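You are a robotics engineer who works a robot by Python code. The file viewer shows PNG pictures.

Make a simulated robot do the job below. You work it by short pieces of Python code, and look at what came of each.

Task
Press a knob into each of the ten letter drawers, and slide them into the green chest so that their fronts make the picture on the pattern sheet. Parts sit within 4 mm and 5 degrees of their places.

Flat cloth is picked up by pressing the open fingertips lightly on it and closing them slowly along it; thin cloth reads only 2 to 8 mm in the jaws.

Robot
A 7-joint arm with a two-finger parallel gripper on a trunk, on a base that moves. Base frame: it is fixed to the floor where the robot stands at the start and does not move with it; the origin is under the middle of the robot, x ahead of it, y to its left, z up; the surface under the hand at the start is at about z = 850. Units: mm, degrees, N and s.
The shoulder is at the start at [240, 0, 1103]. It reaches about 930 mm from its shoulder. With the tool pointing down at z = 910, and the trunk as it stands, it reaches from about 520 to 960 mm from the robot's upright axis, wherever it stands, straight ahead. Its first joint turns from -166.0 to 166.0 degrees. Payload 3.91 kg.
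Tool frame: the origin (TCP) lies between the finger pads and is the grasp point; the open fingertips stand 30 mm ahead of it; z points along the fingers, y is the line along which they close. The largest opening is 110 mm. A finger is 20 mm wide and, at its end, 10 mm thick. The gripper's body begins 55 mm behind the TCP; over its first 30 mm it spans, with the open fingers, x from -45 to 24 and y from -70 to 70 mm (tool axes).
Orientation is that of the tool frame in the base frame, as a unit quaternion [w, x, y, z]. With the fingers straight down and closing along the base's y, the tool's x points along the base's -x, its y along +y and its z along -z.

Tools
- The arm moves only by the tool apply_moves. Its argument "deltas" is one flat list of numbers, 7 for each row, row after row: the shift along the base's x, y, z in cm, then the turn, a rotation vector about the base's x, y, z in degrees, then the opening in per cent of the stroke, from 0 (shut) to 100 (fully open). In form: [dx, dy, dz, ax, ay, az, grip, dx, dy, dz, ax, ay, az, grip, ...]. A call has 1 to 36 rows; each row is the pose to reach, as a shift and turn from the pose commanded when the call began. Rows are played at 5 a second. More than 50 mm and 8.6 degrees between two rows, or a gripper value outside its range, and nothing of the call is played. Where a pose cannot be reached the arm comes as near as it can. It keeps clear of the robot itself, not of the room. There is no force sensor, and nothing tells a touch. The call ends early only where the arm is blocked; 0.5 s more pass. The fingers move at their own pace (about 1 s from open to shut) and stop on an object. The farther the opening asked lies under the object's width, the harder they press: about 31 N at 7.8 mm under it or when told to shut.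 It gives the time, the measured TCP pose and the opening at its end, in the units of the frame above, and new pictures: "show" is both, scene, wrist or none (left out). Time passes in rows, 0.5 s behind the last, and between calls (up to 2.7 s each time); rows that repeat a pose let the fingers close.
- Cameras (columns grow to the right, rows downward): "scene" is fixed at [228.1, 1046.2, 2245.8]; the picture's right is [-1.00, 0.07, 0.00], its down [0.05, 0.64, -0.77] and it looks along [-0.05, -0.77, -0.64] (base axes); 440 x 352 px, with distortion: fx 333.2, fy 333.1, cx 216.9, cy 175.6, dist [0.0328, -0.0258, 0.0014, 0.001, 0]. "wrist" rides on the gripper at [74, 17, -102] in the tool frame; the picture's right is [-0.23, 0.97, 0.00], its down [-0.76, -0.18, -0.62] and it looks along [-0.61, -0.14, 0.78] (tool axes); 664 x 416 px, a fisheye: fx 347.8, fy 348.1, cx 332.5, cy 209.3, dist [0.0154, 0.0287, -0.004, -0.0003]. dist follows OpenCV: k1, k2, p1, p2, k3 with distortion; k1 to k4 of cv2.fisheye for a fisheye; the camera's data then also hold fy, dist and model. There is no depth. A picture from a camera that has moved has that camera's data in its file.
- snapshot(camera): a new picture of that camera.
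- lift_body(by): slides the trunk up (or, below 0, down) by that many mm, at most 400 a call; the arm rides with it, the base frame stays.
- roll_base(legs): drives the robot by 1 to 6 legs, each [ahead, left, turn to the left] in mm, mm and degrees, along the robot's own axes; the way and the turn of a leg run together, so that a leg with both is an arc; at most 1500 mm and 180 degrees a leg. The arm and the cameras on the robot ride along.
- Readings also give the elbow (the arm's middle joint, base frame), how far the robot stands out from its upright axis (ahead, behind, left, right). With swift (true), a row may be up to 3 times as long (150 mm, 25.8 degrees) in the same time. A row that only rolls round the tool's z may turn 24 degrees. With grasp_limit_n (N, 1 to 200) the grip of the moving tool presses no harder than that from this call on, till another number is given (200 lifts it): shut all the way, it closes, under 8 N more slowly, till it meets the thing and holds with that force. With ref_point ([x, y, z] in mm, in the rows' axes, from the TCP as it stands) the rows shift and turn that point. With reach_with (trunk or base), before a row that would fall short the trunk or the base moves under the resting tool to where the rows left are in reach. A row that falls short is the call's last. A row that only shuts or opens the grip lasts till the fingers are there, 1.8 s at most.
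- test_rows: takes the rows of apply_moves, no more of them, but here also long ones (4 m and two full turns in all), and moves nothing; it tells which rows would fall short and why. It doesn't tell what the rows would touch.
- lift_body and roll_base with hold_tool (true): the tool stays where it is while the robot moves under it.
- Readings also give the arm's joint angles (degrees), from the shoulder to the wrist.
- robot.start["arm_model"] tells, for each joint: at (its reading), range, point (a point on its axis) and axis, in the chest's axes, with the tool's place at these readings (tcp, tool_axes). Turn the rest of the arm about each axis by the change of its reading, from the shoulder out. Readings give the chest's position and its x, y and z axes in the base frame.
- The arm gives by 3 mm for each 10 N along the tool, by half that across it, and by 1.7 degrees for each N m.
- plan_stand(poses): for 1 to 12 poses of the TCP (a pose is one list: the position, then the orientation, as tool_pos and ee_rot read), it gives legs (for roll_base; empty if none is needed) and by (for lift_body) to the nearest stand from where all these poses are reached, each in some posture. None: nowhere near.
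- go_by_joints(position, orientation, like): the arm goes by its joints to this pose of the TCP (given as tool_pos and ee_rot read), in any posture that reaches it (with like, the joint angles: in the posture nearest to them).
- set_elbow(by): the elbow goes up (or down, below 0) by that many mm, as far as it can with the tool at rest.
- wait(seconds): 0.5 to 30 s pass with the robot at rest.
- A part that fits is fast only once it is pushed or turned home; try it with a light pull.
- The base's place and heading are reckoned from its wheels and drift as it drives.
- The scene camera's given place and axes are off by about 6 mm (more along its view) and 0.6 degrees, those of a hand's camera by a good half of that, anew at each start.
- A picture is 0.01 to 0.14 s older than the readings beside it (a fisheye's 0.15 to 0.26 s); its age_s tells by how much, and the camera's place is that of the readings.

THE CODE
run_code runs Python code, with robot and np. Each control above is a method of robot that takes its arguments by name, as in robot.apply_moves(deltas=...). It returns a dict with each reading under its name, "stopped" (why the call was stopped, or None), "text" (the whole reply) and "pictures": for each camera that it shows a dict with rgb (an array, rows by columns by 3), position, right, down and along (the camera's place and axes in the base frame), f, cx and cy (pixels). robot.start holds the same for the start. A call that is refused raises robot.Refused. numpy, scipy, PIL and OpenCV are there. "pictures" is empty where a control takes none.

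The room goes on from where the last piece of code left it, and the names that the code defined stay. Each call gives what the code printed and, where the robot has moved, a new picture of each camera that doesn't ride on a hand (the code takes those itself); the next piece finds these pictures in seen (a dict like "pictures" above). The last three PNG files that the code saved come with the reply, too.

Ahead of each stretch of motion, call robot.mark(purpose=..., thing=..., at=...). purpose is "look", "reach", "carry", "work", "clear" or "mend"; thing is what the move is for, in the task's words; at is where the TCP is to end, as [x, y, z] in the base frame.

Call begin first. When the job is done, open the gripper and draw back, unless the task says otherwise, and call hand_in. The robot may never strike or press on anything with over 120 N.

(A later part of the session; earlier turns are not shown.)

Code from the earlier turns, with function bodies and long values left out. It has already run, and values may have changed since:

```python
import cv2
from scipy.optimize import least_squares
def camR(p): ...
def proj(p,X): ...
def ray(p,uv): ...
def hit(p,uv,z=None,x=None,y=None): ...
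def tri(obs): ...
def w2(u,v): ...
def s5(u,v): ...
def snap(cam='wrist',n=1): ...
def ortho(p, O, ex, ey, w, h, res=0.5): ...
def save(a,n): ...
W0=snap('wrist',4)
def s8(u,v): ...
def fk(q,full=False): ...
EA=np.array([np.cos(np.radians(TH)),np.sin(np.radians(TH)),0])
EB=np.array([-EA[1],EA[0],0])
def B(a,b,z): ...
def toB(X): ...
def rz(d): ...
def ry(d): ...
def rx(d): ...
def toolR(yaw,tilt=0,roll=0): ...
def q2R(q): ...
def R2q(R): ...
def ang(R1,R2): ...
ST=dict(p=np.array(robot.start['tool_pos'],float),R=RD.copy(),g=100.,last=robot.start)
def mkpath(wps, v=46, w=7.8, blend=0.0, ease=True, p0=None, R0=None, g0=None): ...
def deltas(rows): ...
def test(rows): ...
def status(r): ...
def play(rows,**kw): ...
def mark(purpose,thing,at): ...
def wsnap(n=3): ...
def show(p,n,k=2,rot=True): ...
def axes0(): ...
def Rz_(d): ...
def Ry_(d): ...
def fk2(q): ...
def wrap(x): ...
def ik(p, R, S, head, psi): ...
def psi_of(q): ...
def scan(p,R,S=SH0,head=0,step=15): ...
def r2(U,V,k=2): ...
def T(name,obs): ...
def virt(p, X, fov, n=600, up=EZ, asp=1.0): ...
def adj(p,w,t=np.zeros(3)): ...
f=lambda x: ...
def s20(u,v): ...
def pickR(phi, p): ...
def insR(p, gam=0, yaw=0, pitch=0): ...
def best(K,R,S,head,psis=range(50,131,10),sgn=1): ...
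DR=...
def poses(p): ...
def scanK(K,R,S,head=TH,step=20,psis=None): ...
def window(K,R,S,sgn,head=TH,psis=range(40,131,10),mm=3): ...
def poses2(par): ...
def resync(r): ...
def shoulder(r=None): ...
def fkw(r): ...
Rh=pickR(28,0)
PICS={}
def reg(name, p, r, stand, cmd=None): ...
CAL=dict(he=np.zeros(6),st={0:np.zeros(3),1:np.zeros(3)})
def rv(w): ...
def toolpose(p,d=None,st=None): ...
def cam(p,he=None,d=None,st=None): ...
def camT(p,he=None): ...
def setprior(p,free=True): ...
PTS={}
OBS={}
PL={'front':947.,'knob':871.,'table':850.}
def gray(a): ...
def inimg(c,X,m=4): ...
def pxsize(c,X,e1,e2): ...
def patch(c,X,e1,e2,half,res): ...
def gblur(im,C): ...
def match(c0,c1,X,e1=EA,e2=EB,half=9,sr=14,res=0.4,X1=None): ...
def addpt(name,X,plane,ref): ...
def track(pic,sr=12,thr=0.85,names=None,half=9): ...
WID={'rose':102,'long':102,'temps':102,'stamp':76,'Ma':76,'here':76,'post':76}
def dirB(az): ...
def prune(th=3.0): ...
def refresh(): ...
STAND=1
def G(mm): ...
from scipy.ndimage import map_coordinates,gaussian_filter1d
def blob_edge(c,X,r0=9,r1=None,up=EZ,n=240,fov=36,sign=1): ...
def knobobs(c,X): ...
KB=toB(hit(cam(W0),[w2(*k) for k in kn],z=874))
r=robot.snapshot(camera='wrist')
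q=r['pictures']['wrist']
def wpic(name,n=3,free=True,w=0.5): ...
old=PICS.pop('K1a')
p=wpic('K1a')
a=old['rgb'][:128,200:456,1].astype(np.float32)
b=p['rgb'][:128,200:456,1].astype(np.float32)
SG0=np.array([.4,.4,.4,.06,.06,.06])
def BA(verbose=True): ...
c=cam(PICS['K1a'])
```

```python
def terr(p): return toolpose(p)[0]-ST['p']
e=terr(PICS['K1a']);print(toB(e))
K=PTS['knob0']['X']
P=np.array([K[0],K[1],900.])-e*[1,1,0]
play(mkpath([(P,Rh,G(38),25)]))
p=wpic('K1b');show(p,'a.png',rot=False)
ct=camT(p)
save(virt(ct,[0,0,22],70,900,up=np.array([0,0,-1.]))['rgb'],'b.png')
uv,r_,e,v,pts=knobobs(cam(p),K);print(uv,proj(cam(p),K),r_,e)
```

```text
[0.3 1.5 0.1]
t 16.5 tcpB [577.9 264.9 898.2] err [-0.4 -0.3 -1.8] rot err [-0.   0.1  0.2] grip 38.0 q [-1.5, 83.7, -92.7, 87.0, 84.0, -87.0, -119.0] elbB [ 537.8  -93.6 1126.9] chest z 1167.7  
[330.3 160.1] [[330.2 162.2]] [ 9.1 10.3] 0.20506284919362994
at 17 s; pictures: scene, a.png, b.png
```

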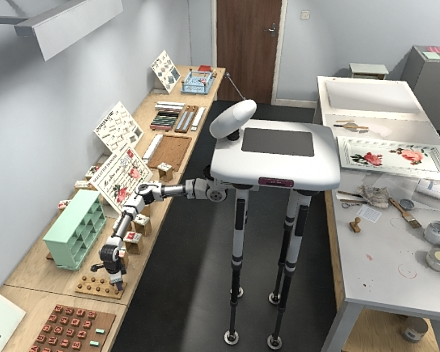

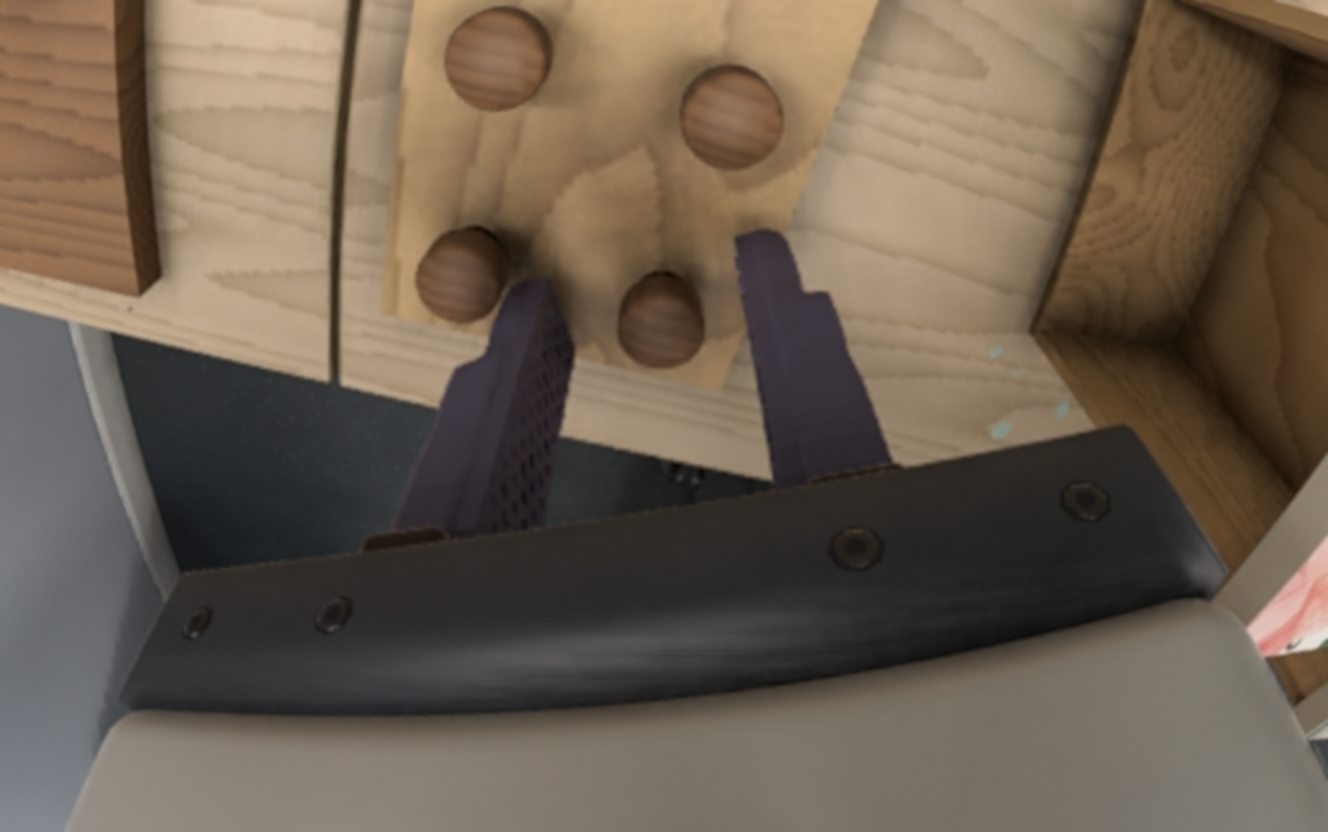

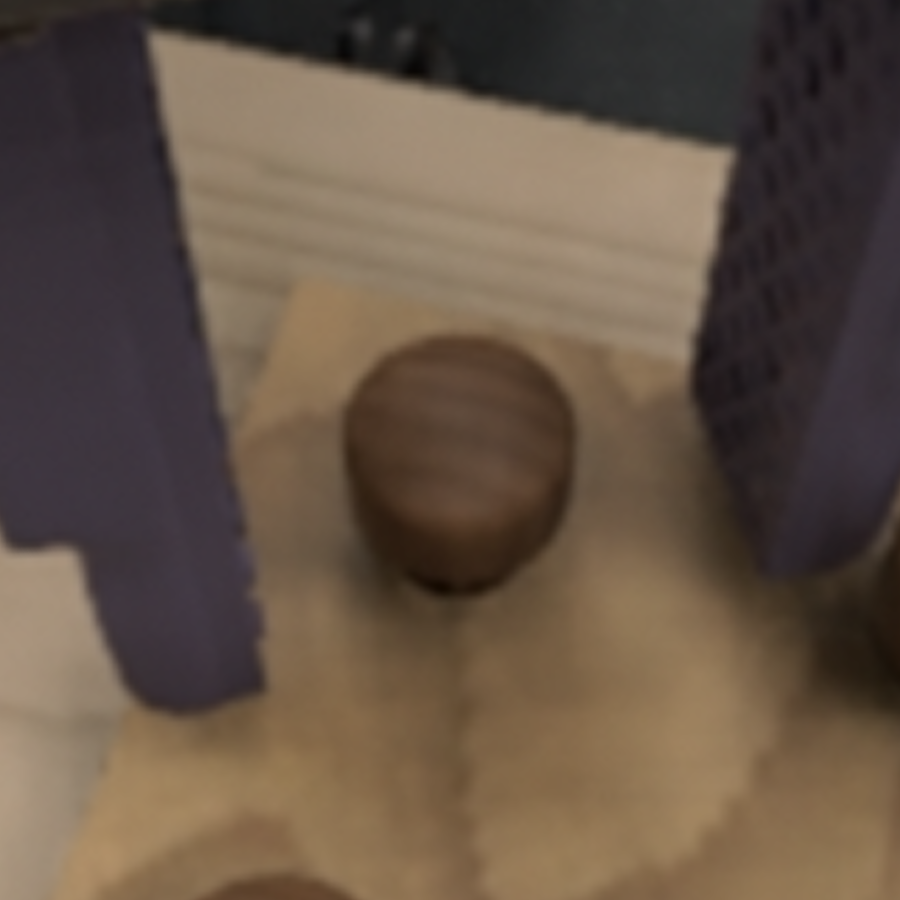

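```python
def addknobs(n,skip=()):
    c=cam(PICS[n])
    for i in range(10):
        nm='knob%d'%i
        if not PTS[nm]['live'] or i in skip: continue
        X=PTS[nm]['X'];d=X-c['position']
        if inimg(c,[X],24) and np.degrees(np.arccos(-d[2]/np.linalg.norm(d)))<26:
            uv,r_,e,v,pts=knobobs(c,X)
            if e<0.22 and 8.7<r_[0]<9.6: OBS[(nm,n)]=(uv,0.4)
addknobs('K1b');track('K1b',sr=4);BA(False);print(prune());BA(2)
mark('reach','knob',ST['p'])
play([(ST['p'],ST['R'],0.)])
p=wpic('K1c');status(ST['last']);show(p,'a.png',rot=False)
save(virt(camT(p),[0,0,22],50,800,up=np.array([0,0,-1.]))['rgb'],'b.png')
```

```text
K1b matched 2 [ 0.7 -0.1]
[('spot1', 'W1')]
he [-1.38, 0.59, 0.02, 0.3, -0.22, 0.03] sd [2.08, 2.08, 2.45, 0.1, 0.12, 0.31]
stands {0: [9.45, 3.55, -0.07]} planes {'front': (955.28, 2.51), 'knob': (877.8, 2.59), 'table': (851.27, 2.64), 'tray': (866.12, 2.62)}
  K1a 14 rms 0.31 max 0.8 [0.29, 0.06, 0.07, -0.02, -0.01, -0.0]
  K1b 4 rms 0.36 max 0.5 [-0.38, -0.04, -0.13, 0.01, 0.01, -0.01]
t 18.0 tcpB [578.3 264.8 897.5] err [-0.  -0.4 -2.5] rot err [-0.1 -0.   0. ] grip 16.6 q [-1.5, 83.8, -92.7, 87.0, 83.9, -87.1, -119.0] elbB [ 537.   -92.6 1126.9] chest z 1167.7  
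t 18.5 tcpB [578.3 264.9 897.5] err [-0.1 -0.3 -2.5] rot err [-0.2  0.1  0.2] grip 16.6 q [-1.5, 83.8, -92.7, 87.0, 84.0, -87.2, -119.0] elbB [ 538.8  -93.2 1125.3] chest z 1167.7
at 19 s; pictures: scene, a.png, b.png
```

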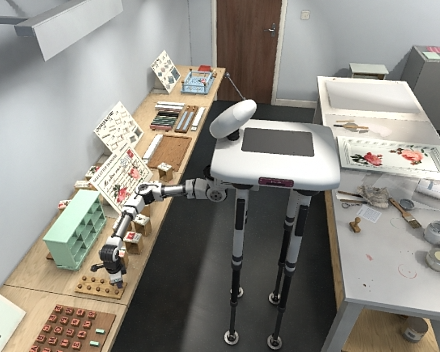

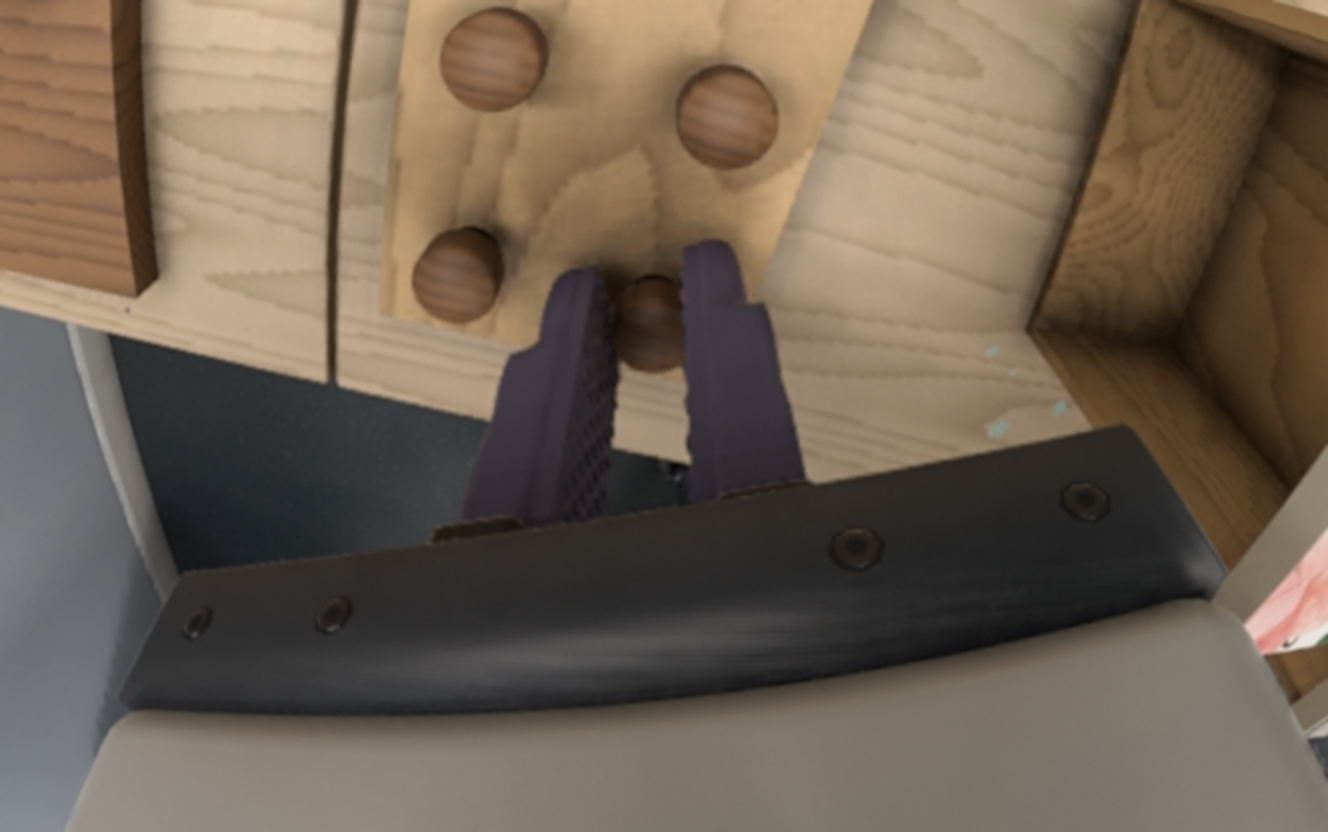

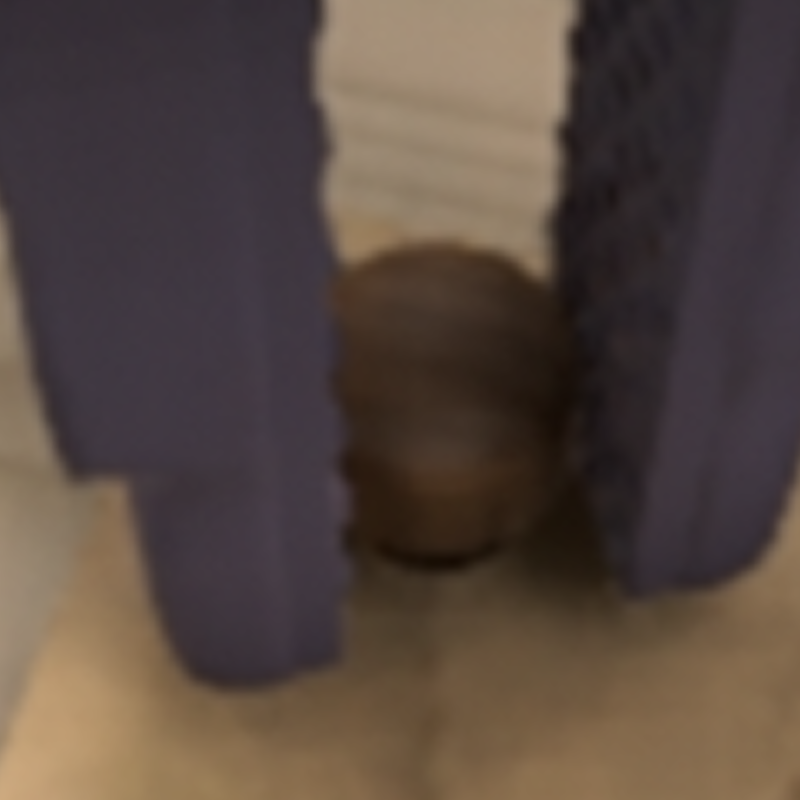

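```python
ZF=PL['front']
H=hit(cam(PICS['W1']),w2(1125,274),z=ZF)[0];print(toB(H),toB(hit(cam(PICS['WA']),r2(701,730),z=ZF)[0]))
P0=ST['p'].copy();Ph=np.array([H[0],H[1],1030.])
mark('carry','knob for the stamp drawer',[H[0],H[1],ZF+32])
play(mkpath([(P0+[0,0,25],None,0,20),(P0+[0,0,110]+B(0,-15,0),None,0),(P0+[0,0,140]+B(0,-70,0),None,0),(Ph,None,0)],blend=0.6))
p=wpic('S1a');status(ST['last']);show(p,'a.png',rot=False)
save(np.hstack([virt(camT(p),[0,0,30],50,660,up=np.array([0,0,-1.]))['rgb'],ortho(cam(p),H+EA*55+EB*55,-EB,-EA,110,110,1/6)[:660,:660]]),'b.png')
```

```text
[588.1  51.8 955.3] [588.7  51.1 955.3]
t 20.7 tcpB [ 588.1   51.4 1029.2] err [-0.  -0.4 -0.8] rot err [0.1 0.1 0.2] grip 16.6 q [31.7, 92.2, -80.2, 113.1, 96.0, -98.0, -125.9] elbB [ 506.6 -296.8 1182.3] chest z 1161.2  
t 21.2 tcpB [ 588.2   51.5 1029.1] err [ 0.1 -0.3 -0.9] rot err [-0.   0.2  0.2] grip 16.6 q [31.6, 92.2, -80.3, 113.0, 96.0, -98.1, -125.9] elbB [ 506.6 -296.8 1182.3] chest z 1161.2
at 21 s; pictures: scene, a.png, b.png
```

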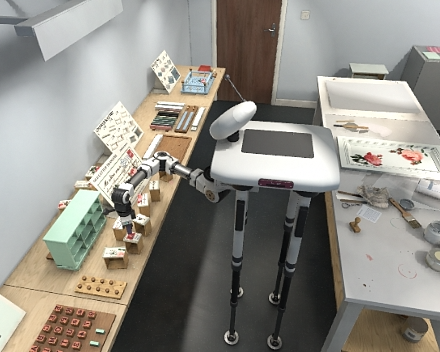

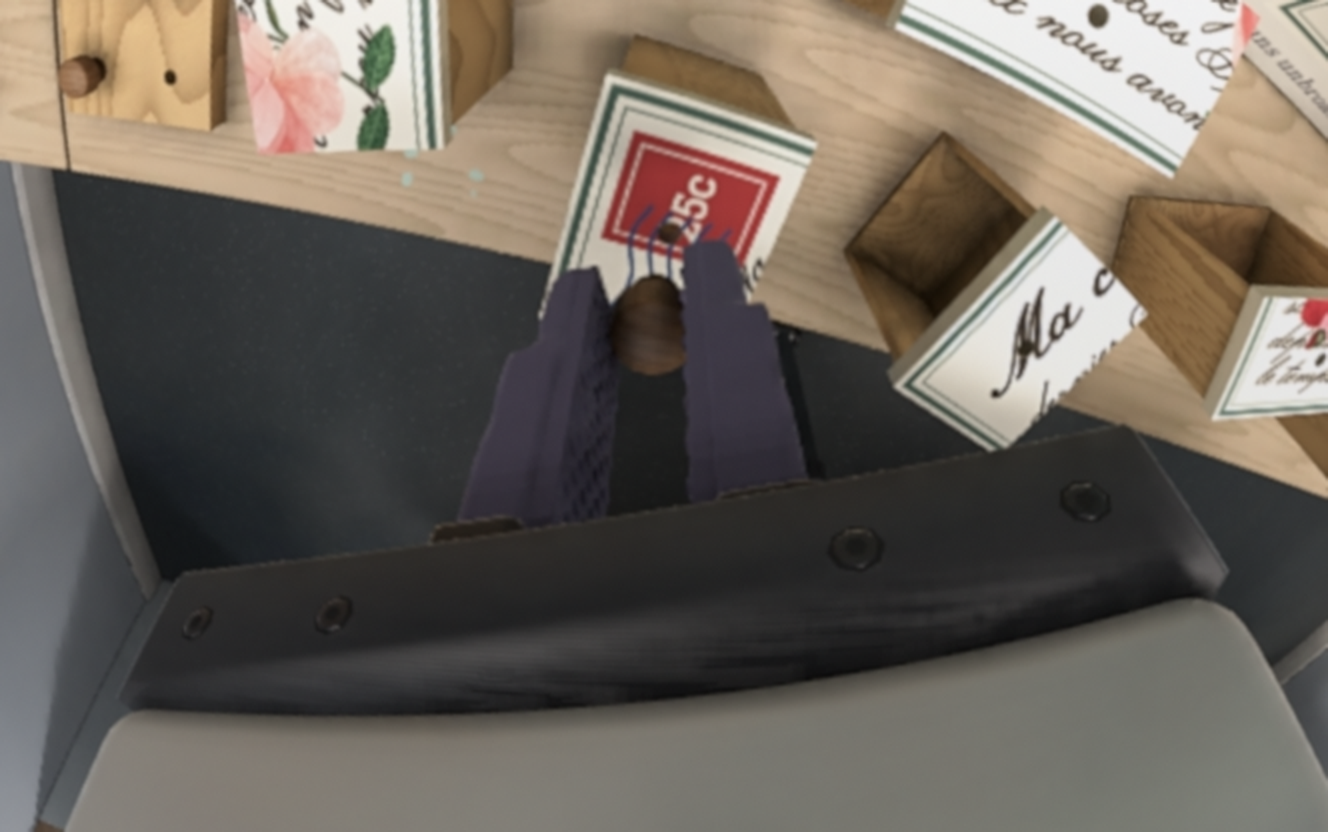

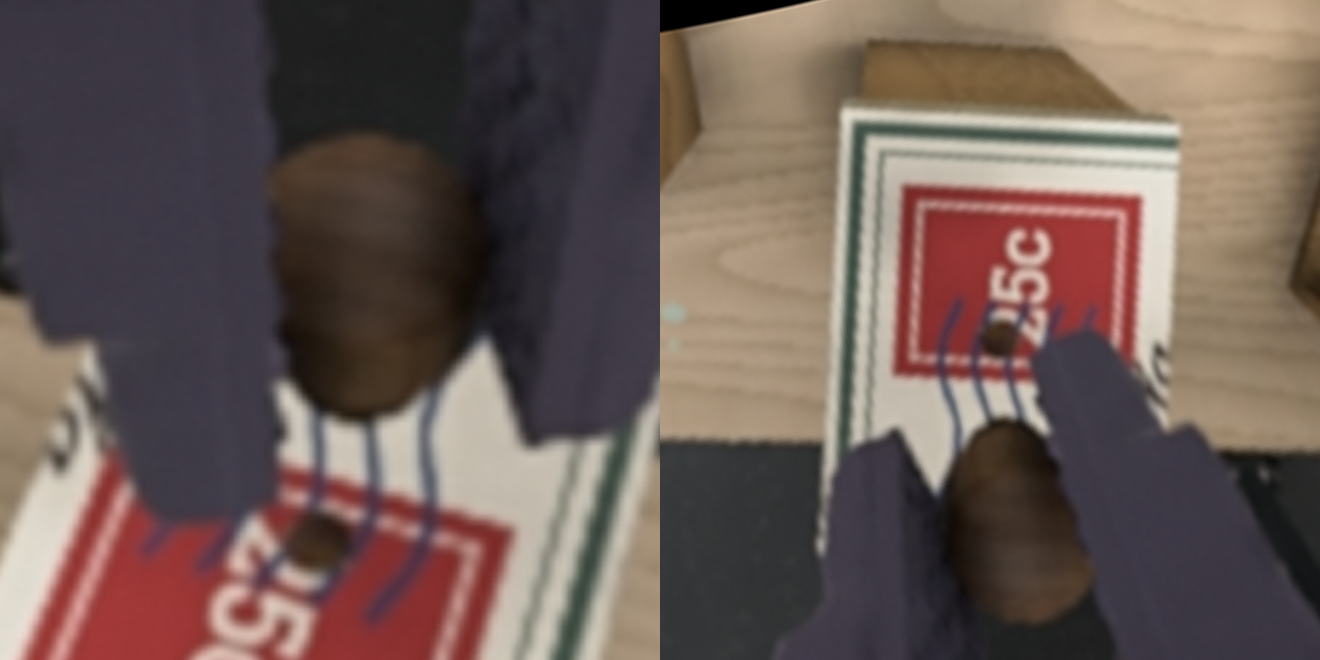

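```python
PTS['knob0']['live']=False
def regrid(k,ref,step=14,half=7):
    a,b,u=DR[k];U=dirB(u);Rr=dirB(u-90);c=cam(PICS[ref]);n=0
    for s_ in np.arange(-(WID[k]/2-10),WID[k]/2-9,step):
        for t_ in (-18,-6,6,18):
            X=B(a,b,PL['front'])+Rr*s_+U*t_
            if inimg(c,[X+e*half*1.4 for e in(EA,-EA,EB,-EB)],2):
                nm='%s_%s_%d'%(k,ref,n);addpt(nm,X,'front',ref);PTS[nm]['half']=half;n+=1
track('S1a',sr=4,thr=.9);BA(False);print(prune());BA(3);refresh()
c=cam(PICS['S1a'])
def holeobs(c,X,r0=3.0,n=200,fov=16):
    im=ortho(c,X+EA*fov/2+EB*fov/2,-EB,-EA,fov+1e-6,fov+1e-6,fov/n).astype(np.float32);k=n/fov
    ch=im.max(2);ctr=np.array([n/2,n/2.])
    # start: darkest disc
    yy,xx=np.mgrid[-int(r0*k):int(r0*k)+1,-int(r0*k):int(r0*k)+1];ker=(xx**2+yy**2<(r0*k*.95)**2).astype(np.float32)
    m=cv2.filter2D(ch,-1,ker/ker.sum());w=int(3.5*k);sub=m[n//2-w:n//2+w,n//2-w:n//2+w];j,i=np.unravel_index(sub.argmin(),sub.shape);ctr=np.array([i+n//2-w,j+n//2-w],float)
    for it in range(2):
        an=np.linspace(0,2*np.pi,60,endpoint=False);rr=np.arange((r0-1.1)*k,(r0+1.1)*k,.5)
        pr=map_coordinates(ch,[ctr[1]+np.outer(np.sin(an),rr),ctr[0]+np.outer(np.cos(an),rr)],order=1)
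        g=gaussian_filter1d(pr,3,axis=1,order=1);R_=rr[g.argmax(1)];wt=g.max(1);wt=np.clip(wt/np.percentile(wt,70),0,1)**2
        pts=ctr+np.c_[R_*np.cos(an),R_*np.sin(an)]
        o=least_squares(lambda x:wt*(np.linalg.norm(pts-x[:2],axis=1)/k-x[2]),[*ctr,r0],loss='soft_l1',f_scale=.08);ctr=o.x[:2]
    Y=X-EB*(ctr[0]-n/2)/k-EA*(ctr[1]-n/2)/k
    vis=cv2.resize(im.clip(0,255).astype(np.uint8),None,fx=2,fy=2);cv2.circle(vis,tuple(int(v*2) for v in ctr),int(o.x[2]*k*2),(0,255,0),1)
    return Y,o.x[2],vis
Y,r_,v1=holeobs(c,B(587,52,PL['front']));print('hole',toB(Y),r_)
Y2,r2_,v2=holeobs(c,B(578.6,266.7,PL['tray']));print('tray hole',toB(Y2),r2_,'knob0',toB(PTS['knob0']['X']))
P_,R_=toolpose(PICS['S1a']);print('hole in tool',(Y-P_)@R_)
for n in('K1b','K1c'):
    P_,R_=toolpose(PICS[n]);print(n,'knob in tool',(PTS['knob0']['X']-P_)@R_,'tray',PL['tray']-P_[2])
v3=virt(c,PTS['knob1']['X'],40,400)['rgb']
save(np.hstack([v1,v2,v3]),'a.png')
vs=[virt(camT(PICS[n]),[0,0,22],36,432,up=np.array([0,0,-1.]))['rgb'] for n in('K1b','K1c','S1a')]
vs=[np.clip((v/255.)**.6*300,0,255).astype(np.uint8) for v in vs];save(np.hstack(vs),'b.png')
```

```text
S1a matched 31 [-0.8 -1.2]
[]
he [-1.57, 0.59, -0.08, 0.37, -0.25, 0.32] sd [2.07, 2.08, 2.45, 0.06, 0.07, 0.13]
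stands {0: [8.9, 4.93, -0.02]} planes {'front': (954.9, 2.48), 'knob': (877.3, 2.54), 'table': (851.0, 2.52), 'tray': (865.42, 2.54)}
  K1a 16 rms 0.35 max 0.9 [0.2, -0.07, -0.1, -0.02, 0.0, -0.0]
  K1b 4 rms 0.40 max 0.6 [-0.46, -0.13, -0.23, 0.01, 0.01, -0.01]
  S1a 31 rms 0.26 max 0.9 [0.18, 0.22, 0.12, 0.02, -0.01, -0.01]
hole [586.1  50.8 954.9] 3.336402590159293
tray hole [578.4 267.  865.4] 3.0251388174161655 knob0 [578.4 267.  877.3]
hole in tool [-2.3  0.2 74.2]
K1b knob in tool [ 1.1 -0.9 21.2] tray -33.103519743628
K1c knob in tool [ 0.7 -1.7 21.4] tray -33.305573560273274
at 21 s; pictures: a.png, b.png
```

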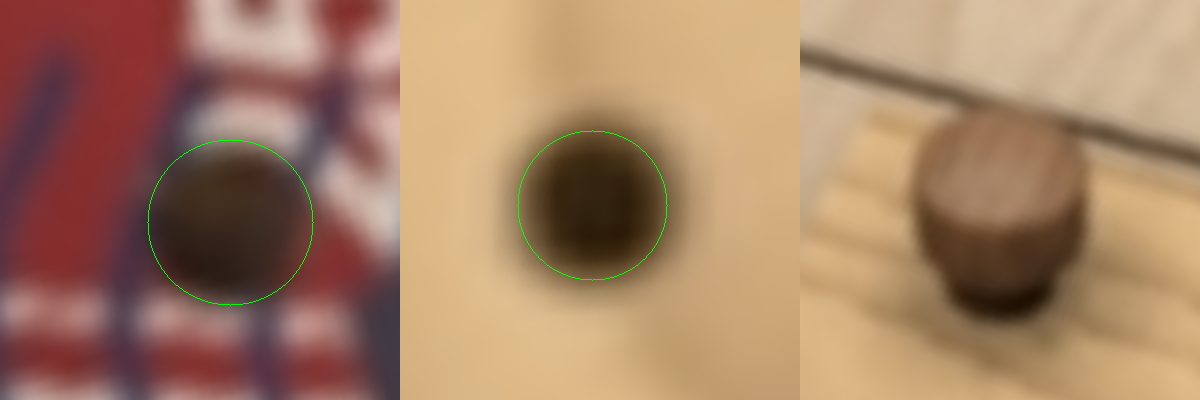

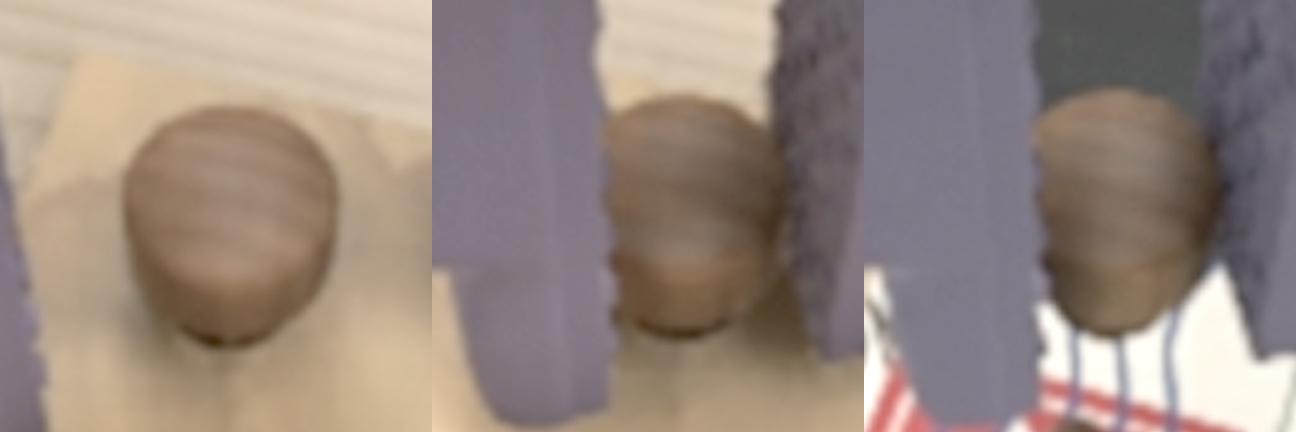

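```python
FT=[((1,-55.1),w2(402,317)),((1,-19),w2(548,279)),((1,-8.3),w2(598,268)),((1,55.1),w2(907,207)),((1,19),w2(737,238)),((1,8.3),w2(684,251)),((-1,-55.1),w2(433,378)),((-1,-19),w2(574,345)),((-1,55.1),w2(910,285))]
def f(x):
    he=np.r_[x[:3],CAL['he'][3:]];ct=camT(W0,he)
    return np.concatenate([proj(ct,[s*x[3],y+np.sign(y)*x[4],30])[0]-np.array(uv) for (s,y),uv in FT])
o=least_squares(f,[0,0,0,8,0]);print(o.x.round(2).tolist(),o.fun)
vs=[]
for n in('W1','K1a','S1a'):
    p=PICS[n];he=np.r_[o.x[:3],CAL['he'][3:]];ct=camT(p,he);w=p['grip']/2
    for sg in(-1,1):
        v=virt(ct,[0,sg*w,25],40,400,up=np.array([0,0,-1.]));im=np.clip((v['rgb']/255.)**.6*300,0,255).astype(np.uint8).copy()
        for s in(-1,1): cv2.circle(im,tuple(proj(v,[s*o.x[3],sg*(w+o.x[4]),30])[0].round().astype(int).tolist()),3,(0,255,0),1)
        vs.append(im)
save(np.vstack([np.hstack(vs[0::2]),np.hstack(vs[1::2])]),'a.png')
```

```text
[-5.36, 3.11, 1.02, 8.88, 1.05] [ 0.1  0.   0.6  0.2 -0.4  0.1 -0.3  0.5 -0.7  0.3  0.2 -1.   0.1  0.3  0.1  1.1  0.5 -1.3]
at 21 s; pictures: a.png
```

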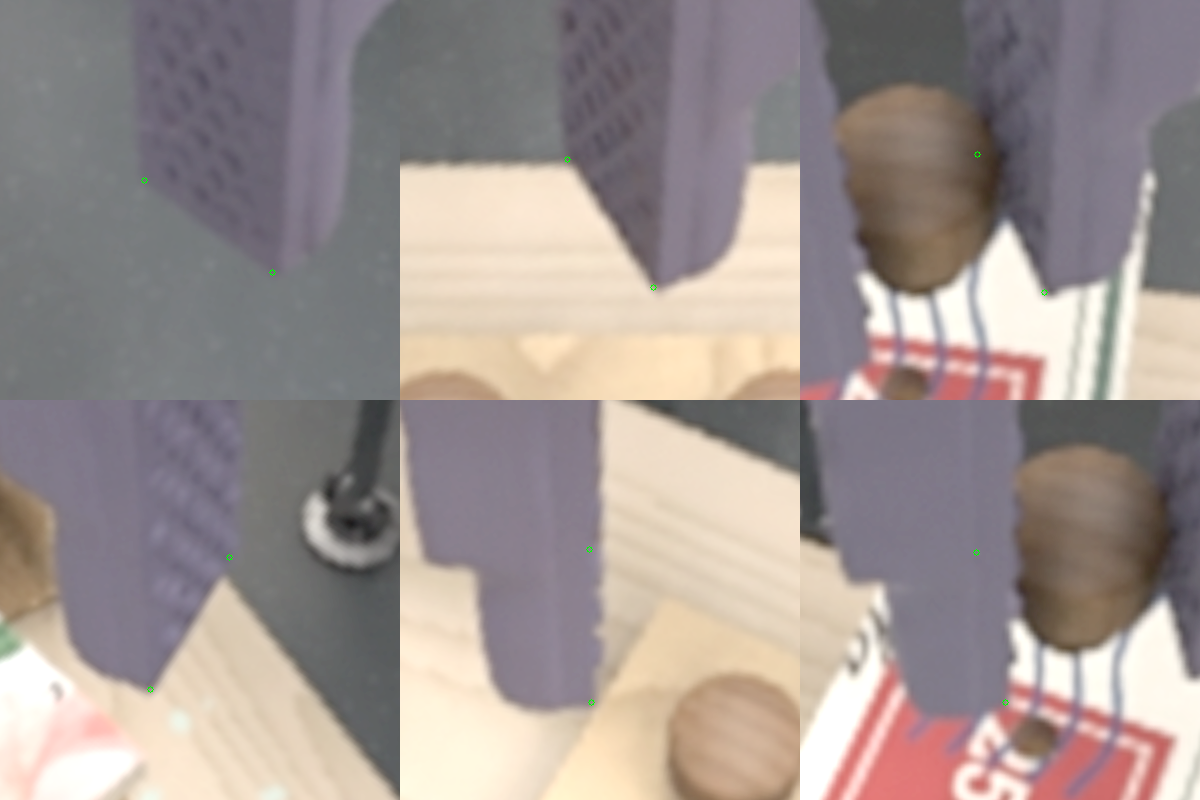

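```python
HEP=dict(mu=np.array([-5.4,3.1,1.0,0,0,0]),sg=np.array([1.2,.4,1.2,.35,.35,.35]))
def BA(verbose=True):
    cnt={}
    for (k,n) in OBS: cnt[k]=cnt.get(k,0)+1
    pts=[k for k in PTS if cnt.get(k,0)>=2];sp=set(pts);used={m for k,m in OBS if k in sp};pics=[n for n in PICS if n in used]
    sts=[s for s in CAL['st'] if s!=1];pls=list(PL)
    o1=6;o2=o1+3*len(sts);o3=o2+len(pls);o4=o3+6*len(pics);N=o4+3*len(pts);ip={k:i for i,k in enumerate(pts)}
    x0=np.r_[CAL['he'],np.concatenate([CAL['st'][s] for s in sts]),[PL[k] for k in pls],np.concatenate([PICS[n]['d'] for n in pics]),np.concatenate([PTS[k]['X'] for k in pts])]
    G_={n:[] for n in pics}
    for (k,m),v in OBS.items():
        if k in ip: G_[m].append((ip[k],v))
    G_={n:(np.array([a for a,_ in g]),np.array([b[0] for _,b in g]),np.array([b[1] for _,b in g])) for n,g in G_.items()}
    pli=[(ip[k],pls.index(PTS[k]['plane'])) for k in pts if PTS[k]['plane'] in pls];pa=np.array([a for a,_ in pli]);pb=np.array([b for _,b in pli])
    SG=np.concatenate([PICS[n].get('sg',SG0) for n in pics])
    from scipy.sparse import coo_matrix,identity
    from scipy.sparse.linalg import splu
    x=x0.copy()
    for it in range(10):
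        rows=[];cols=[];vals=[];rs=[];n0=0;errs=[]
        def put(r_,c_,v_): rows.append(np.broadcast_to(r_,np.shape(v_)).ravel());cols.append(np.broadcast_to(c_,np.shape(v_)).ravel());vals.append(np.ravel(v_))
        for i,n in enumerate(pics):
            s=PICS[n]['stand'];idx,uv,sg=G_[n];X=x[o4:].reshape(-1,3)[idx]
            ci=np.r_[0:6,o3+6*i:o3+6*i+6]
            if s!=1: ci=np.r_[ci,o1+3*sts.index(s)+np.arange(3)]
            def f(y,X=X): return ((proj(cam(PICS[n],y[:6],y[6:12],y[12:] if s!=1 else np.zeros(3)),X)-uv)/sg[:,None]).ravel()
            y=x[ci];e=f(y);errs.append(e);w=(1+e*e/4)**-.25;rr=n0+np.arange(len(e))
            for j in range(len(y)):
                y2=y.copy();y2[j]+=1e-3;put(rr,ci[j],w*(f(y2)-e)/1e-3)
            for j in range(3): put(rr,np.repeat(o4+3*idx+j,2),w*(f(y,X+np.eye(3)[j]*1e-3)-e)/1e-3)
            rs.append(w*e);n0+=len(e)
        sgs=np.r_[HEP['sg'],np.tile([8,8,.6],len(sts)),[30]*len(pls),SG];mu=np.zeros(o4);mu[o2:o3]=x0[o2:o3];mu[:6]=HEP['mu']
        put(n0+np.arange(o4),np.arange(o4),1/sgs);rs.append((x[:o4]-mu)/sgs);n0+=o4
        rr=n0+np.arange(len(pa));put(rr,o4+3*pa+2,np.ones(len(pa))/.15);put(rr,o2+pb,-np.ones(len(pa))/.15);rs.append((x[o4+3*pa+2]-x[o2+pb])/.15);n0+=len(pa)
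        J=coo_matrix((np.concatenate(vals),(np.concatenate(rows),np.concatenate(cols))),shape=(n0,N)).tocsc()
        lu=splu((J.T@J+1e-6*identity(N)).tocsc());st_=lu.solve(-(J.T@np.concatenate(rs)));x+=st_
        if np.abs(st_[:o4]).max()<0.02: break
    E_=np.zeros((N,o3));E_[:o3]=np.eye(o3);sd=np.sqrt(np.diag(lu.solve(E_)[:o3]))
    CAL['he']=x[:6]
    for i,s in enumerate(sts): CAL['st'][s]=x[o1+3*i:o1+3*i+3]
    for i,k in enumerate(pls): PL[k]=float(x[o2+i])
    for i,n in enumerate(pics): PICS[n]['d']=x[o3+6*i:o3+6*i+6]
    for k,i in ip.items(): PTS[k]['X']=x[o4+3*i:o4+3*i+3]
    if verbose:
        print('he',x[:6].round(2).tolist(),'sd',sd[:6].round(2).tolist());print('stands',{s:CAL['st'][s].round(2).tolist() for s in sts},'planes',{k:(round(PL[k],2),round(float(sd[o2+i]),2)) for i,k in enumerate(pls)})
        for n,e in list(zip(pics,errs))[-(verbose if verbose>1 else 99):]: print(' ',n,len(e)//2,'rms %.2f max %.1f'%(np.sqrt(np.mean(e**2)),np.abs(e).max()),PICS[n]['d'].round(2).tolist())
he_old=CAL['he'].copy()
c=cam(PICS['S1a']);Hs=Y+B(-0.15,0.3,0)
PTS['hole_stamp']=dict(X=Hs,plane='hole',ref='S1a',live=False);OBS[('hole_stamp','S1a')]=(proj(c,Hs)[0],.3)
BA(2);refresh()
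def holeX(k): v=PTS['hole_'+k];return hit(cam(PICS[v['ref']]),OBS[('hole_'+k,v['ref'])][0],z=PL['front'])[0]
peg=np.array([0.6,-2.7,33.3])+CAL['he'][:3]-he_old[:3]   # knob base centre in the tool frame
print('peg',peg,'hole',toB(holeX('stamp')))
a,b,_=toB(holeX('stamp'));DR['stamp']=(a,b,87);regrid('stamp','S1a')
def pegcmd(p,H,peg,h):
    # command that puts the knob base h above hole H, from the error seen in picture p
    P_,R_=toolpose(p);return ST['p']+(H+[0,0,h]-(P_+R_@peg))
P=pegcmd(PICS['S1a'],holeX('stamp'),peg,11);print(toB(P-ST['p']))
play(mkpath([(P,None,0,15)]))
p=wpic('S1b');track('S1b',sr=3,thr=.92);BA(False);print(prune());BA(2);refresh()
P_,R_=toolpose(p);print('hole - peg (B)',toB(holeX('stamp')-(P_+R_@peg)))
show(p,'a.png',rot=False)
```

```text
he [-5.36, 3.09, 0.95, 0.38, -0.25, 0.32] sd [1.14, 0.4, 1.19, 0.06, 0.07, 0.13]
stands {0: [2.12, -0.82, -0.02]} planes {'front': (953.85, 1.25), 'knob': (876.24, 1.36), 'table': (849.92, 1.33), 'tray': (864.37, 1.36)}
  K1b 4 rms 0.40 max 0.6 [-0.46, -0.12, -0.24, 0.01, 0.01, -0.01]
  S1a 31 rms 0.26 max 0.9 [0.18, 0.21, 0.14, 0.02, -0.01, -0.01]
peg [-3.2 -0.2 34.3] hole [583.8  47.1 953.8]
[ -1.5  -3.6 -30. ]
t 22.4 tcpB [585.9  47.1 999.4] err [-0.7 -1.1 -0.6] rot err [0.1 0.2 0.2] grip 16.6 q [32.5, 89.7, -83.0, 114.4, 92.7, -96.5, -125.8] elbB [ 503.5 -299.4 1163.2] chest z 1161.2  
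S1b matched 28 [ 0.1 -0.8]
[]
he [-5.38, 3.09, 0.96, 0.39, -0.24, 0.35] sd [1.14, 0.4, 1.19, 0.06, 0.07, 0.11]
stands {0: [2.05, -0.58, -0.0]} planes {'front': (953.56, 1.24), 'knob': (875.94, 1.34), 'table': (849.62, 1.3), 'tray': (864.02, 1.31)}
  S1a 34 rms 0.28 max 0.9 [0.11, -0.15, 0.13, 0.02, -0.01, -0.0]
  S1b 28 rms 0.33 max 1.2 [0.11, 0.47, 0.15, -0.01, -0.01, -0.04]
hole - peg (B) [  0.3  -0.6 -12. ]
at 23 s; pictures: scene, a.png
```

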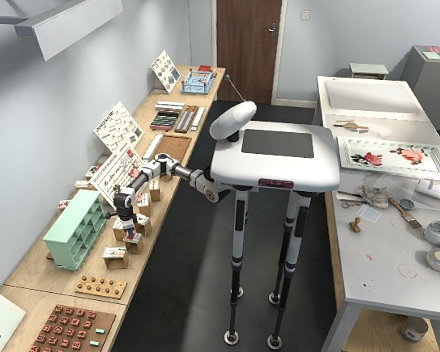

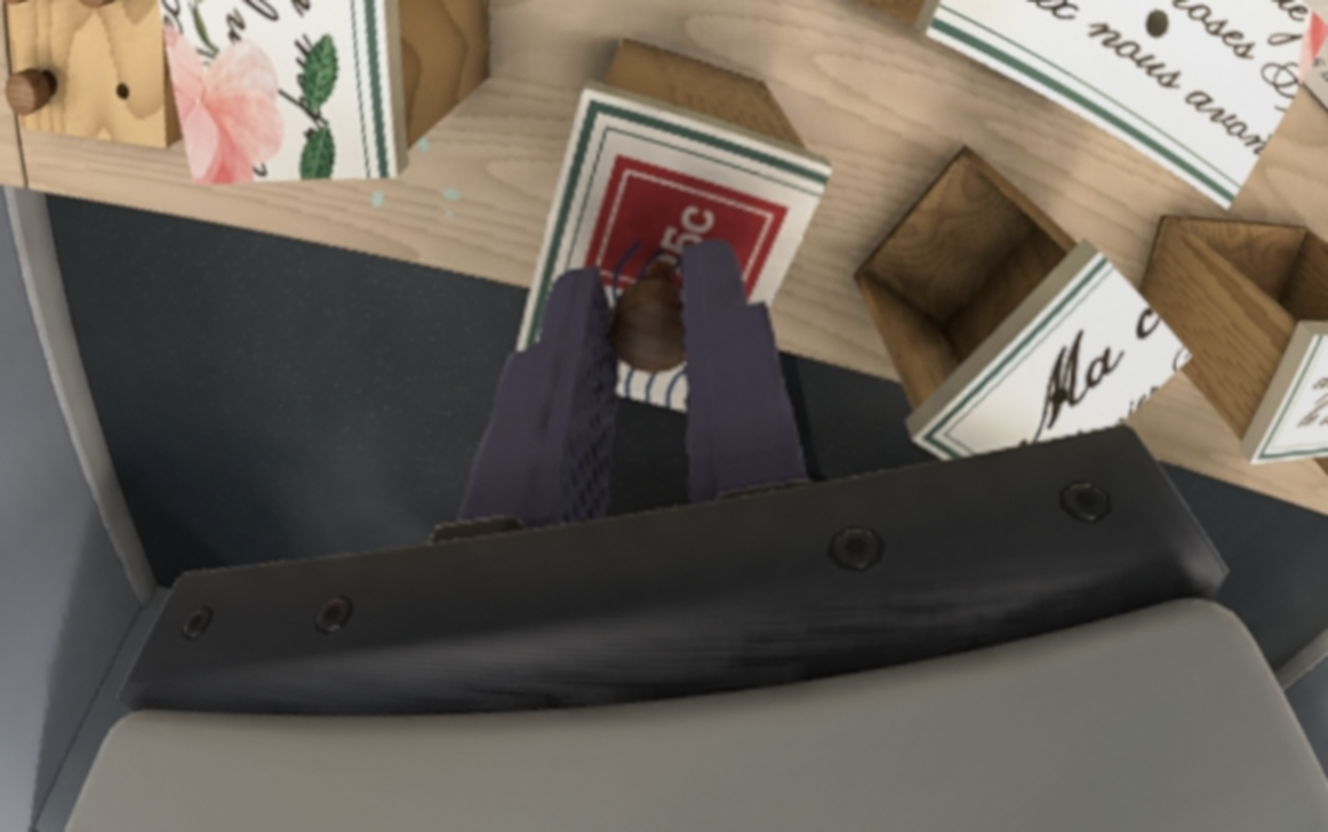

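```python
P=pegcmd(PICS['S1b'],holeX('stamp'),peg,0)
mark('work','press the knob into the stamp drawer',P)
play(mkpath([(P+[0,0,9],None,0,4),(P,None,0,3)],ease=False))
p=wpic('S1c',free=False);status(ST['last'])
def zoomhand(names,X=[0,0,26],fov=50,n=432):
    vs=[virt(camT(PICS[k]),X,fov,n,up=np.array([0,0,-1.]))['rgb'] for k in names]
    return np.hstack([np.clip((v/255.)**.6*290,0,255).astype(np.uint8) for v in vs])
save(zoomhand(['S1a','S1b','S1c']),'b.png')
track('S1c',sr=3,thr=.9)
P_,R_=toolpose(p);print('hole - peg (B)',toB(holeX('stamp')-(P_+R_@peg)))
show(p,'a.png',rot=False)
```

```text
t 24.0 tcpB [586.6  48.1 988. ] err [-0.3  0.4 -0.1] rot err [-0.   0.2  0.2] grip 16.6 q [32.7, 88.7, -84.2, 114.6, 91.3, -95.8, -125.9] elbB [ 503.2 -305.  1155.8] chest z 1161.2  
t 24.5 tcpB [586.6  48.1 988.1] err [-0.3  0.4  0. ] rot err [-0.   0.2  0.2] grip 16.6 q [32.7, 88.7, -84.2, 114.6, 91.3, -95.8, -125.9] elbB [ 503.2 -305.  1155.8] chest z 1161.2  
S1c matched 23 [0.  0.3]
hole - peg (B) [ 0.   0.1 -0. ]
at 25 s; pictures: scene, b.png, a.png
```

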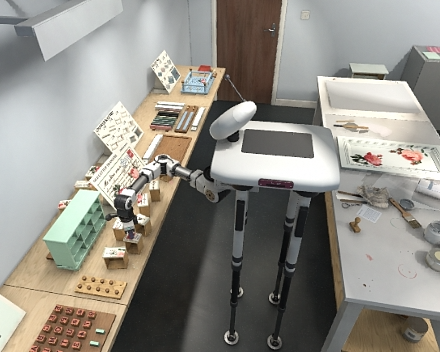

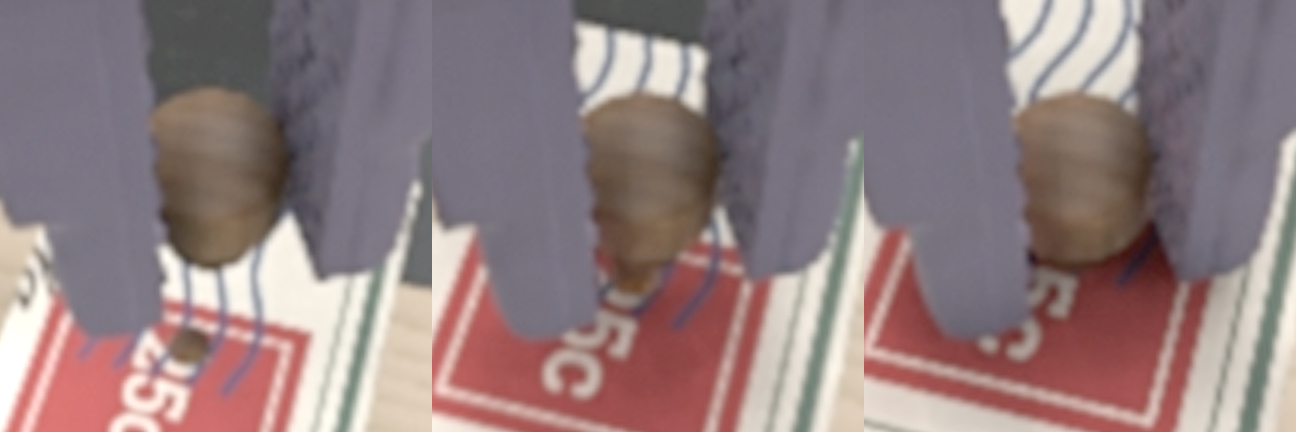

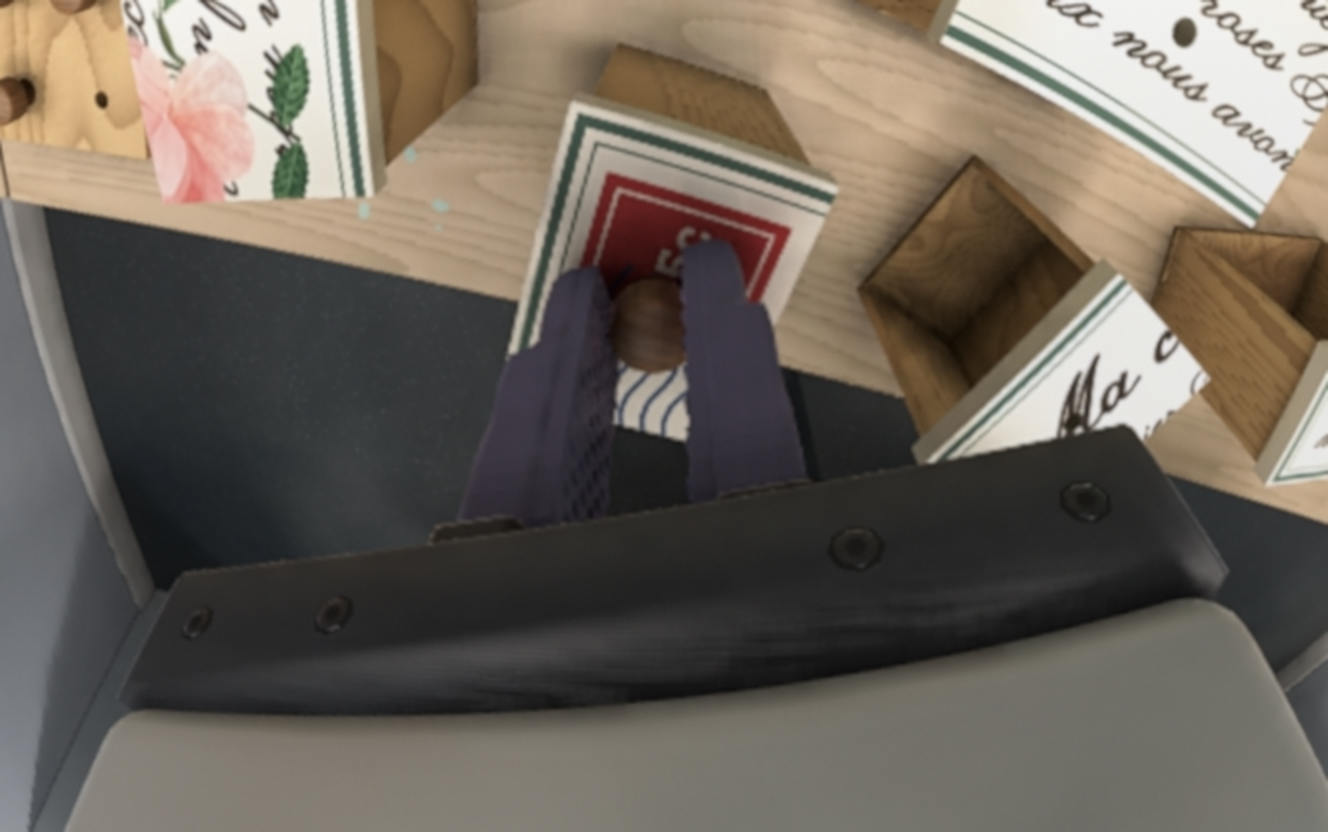

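```python
P1=ST['p'].copy()
play(mkpath([(P1-[0,0,5],None,0,2.5)],ease=False))
p=wpic('S1d',free=False);status(ST['last'])
save(zoomhand(['S1b','S1c','S1d']),'b.png')
P_,R_=toolpose(p);print('hole - peg (B)',toB(holeX('stamp')-(P_+R_@peg)))
```

```text
t 25.1 tcpB [586.5  48.  988. ] err [-0.4  0.4  4.9] rot err [0.1 0.  0.2] grip 16.6 q [32.8, 88.5, -84.2, 114.7, 91.1, -95.7, -126.0] elbB [ 502.3 -305.  1157.1] chest z 1160.1  
t 25.6 tcpB [586.5  48.  988.1] err [-0.4  0.4  5. ] rot err [ 0.3 -0.2  0.2] grip 16.6 q [32.9, 88.5, -84.2, 114.7, 91.1, -95.7, -126.0] elbB [ 502.3 -305.  1157.1] chest z 1159.9  
hole - peg (B) [-0.2  0.3  0.3]
at 26 s; pictures: scene, b.png
```

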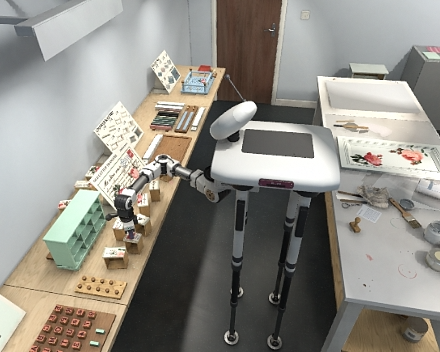

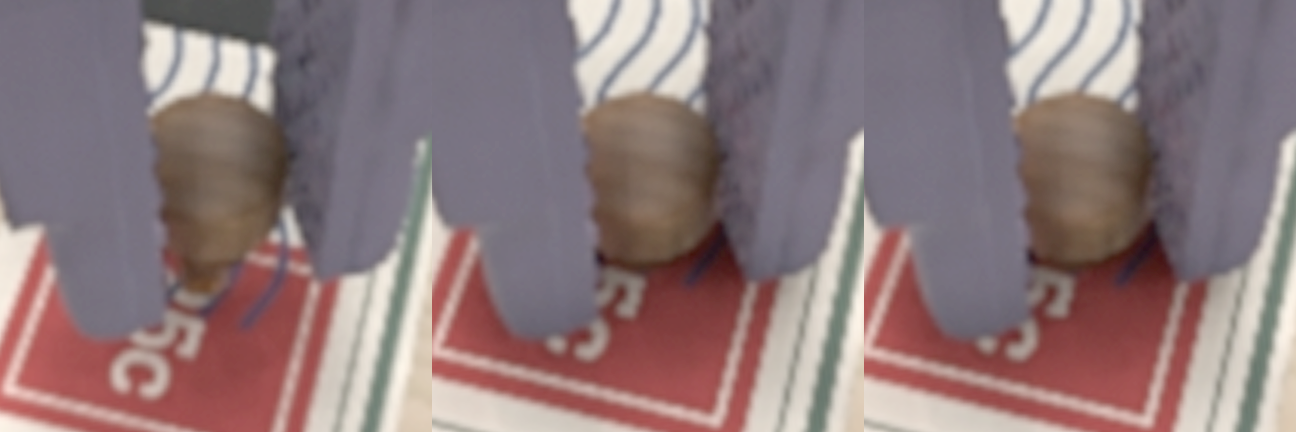

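```python
for k in list(OBS):
    if k[1]=='S1d': del OBS[k]
mark('carry','stamp drawer',B(770,-60,1040))
play(mkpath([(P1+[0,0,25],None,0,12)]))
p=wpic('S1e',free=False);status(ST['last'])
save(zoomhand(['S1c','S1d','S1e']),'b.png');show(p,'a.png',rot=False)
```

```text
t 26.7 tcpB [ 586.4   48.4 1011.6] err [-0.5  0.8 -1.5] rot err [0.  0.  0.2] grip 16.6 q [32.5, 89.3, -82.3, 114.3, 92.7, -97.3, -125.9] elbB [ 504.7 -301.2 1170.9] chest z 1170.5  
t 27.2 tcpB [ 587.    46.5 1016. ] err [ 0.1 -1.1  2.9] rot err [0.  0.  0.2] grip 16.6 q [32.5, 89.5, -82.0, 114.3, 92.9, -97.5, -125.9] elbB [ 504.2 -302.5 1170.5] chest z 1170.5
at 27 s; pictures: scene, b.png, a.png
```

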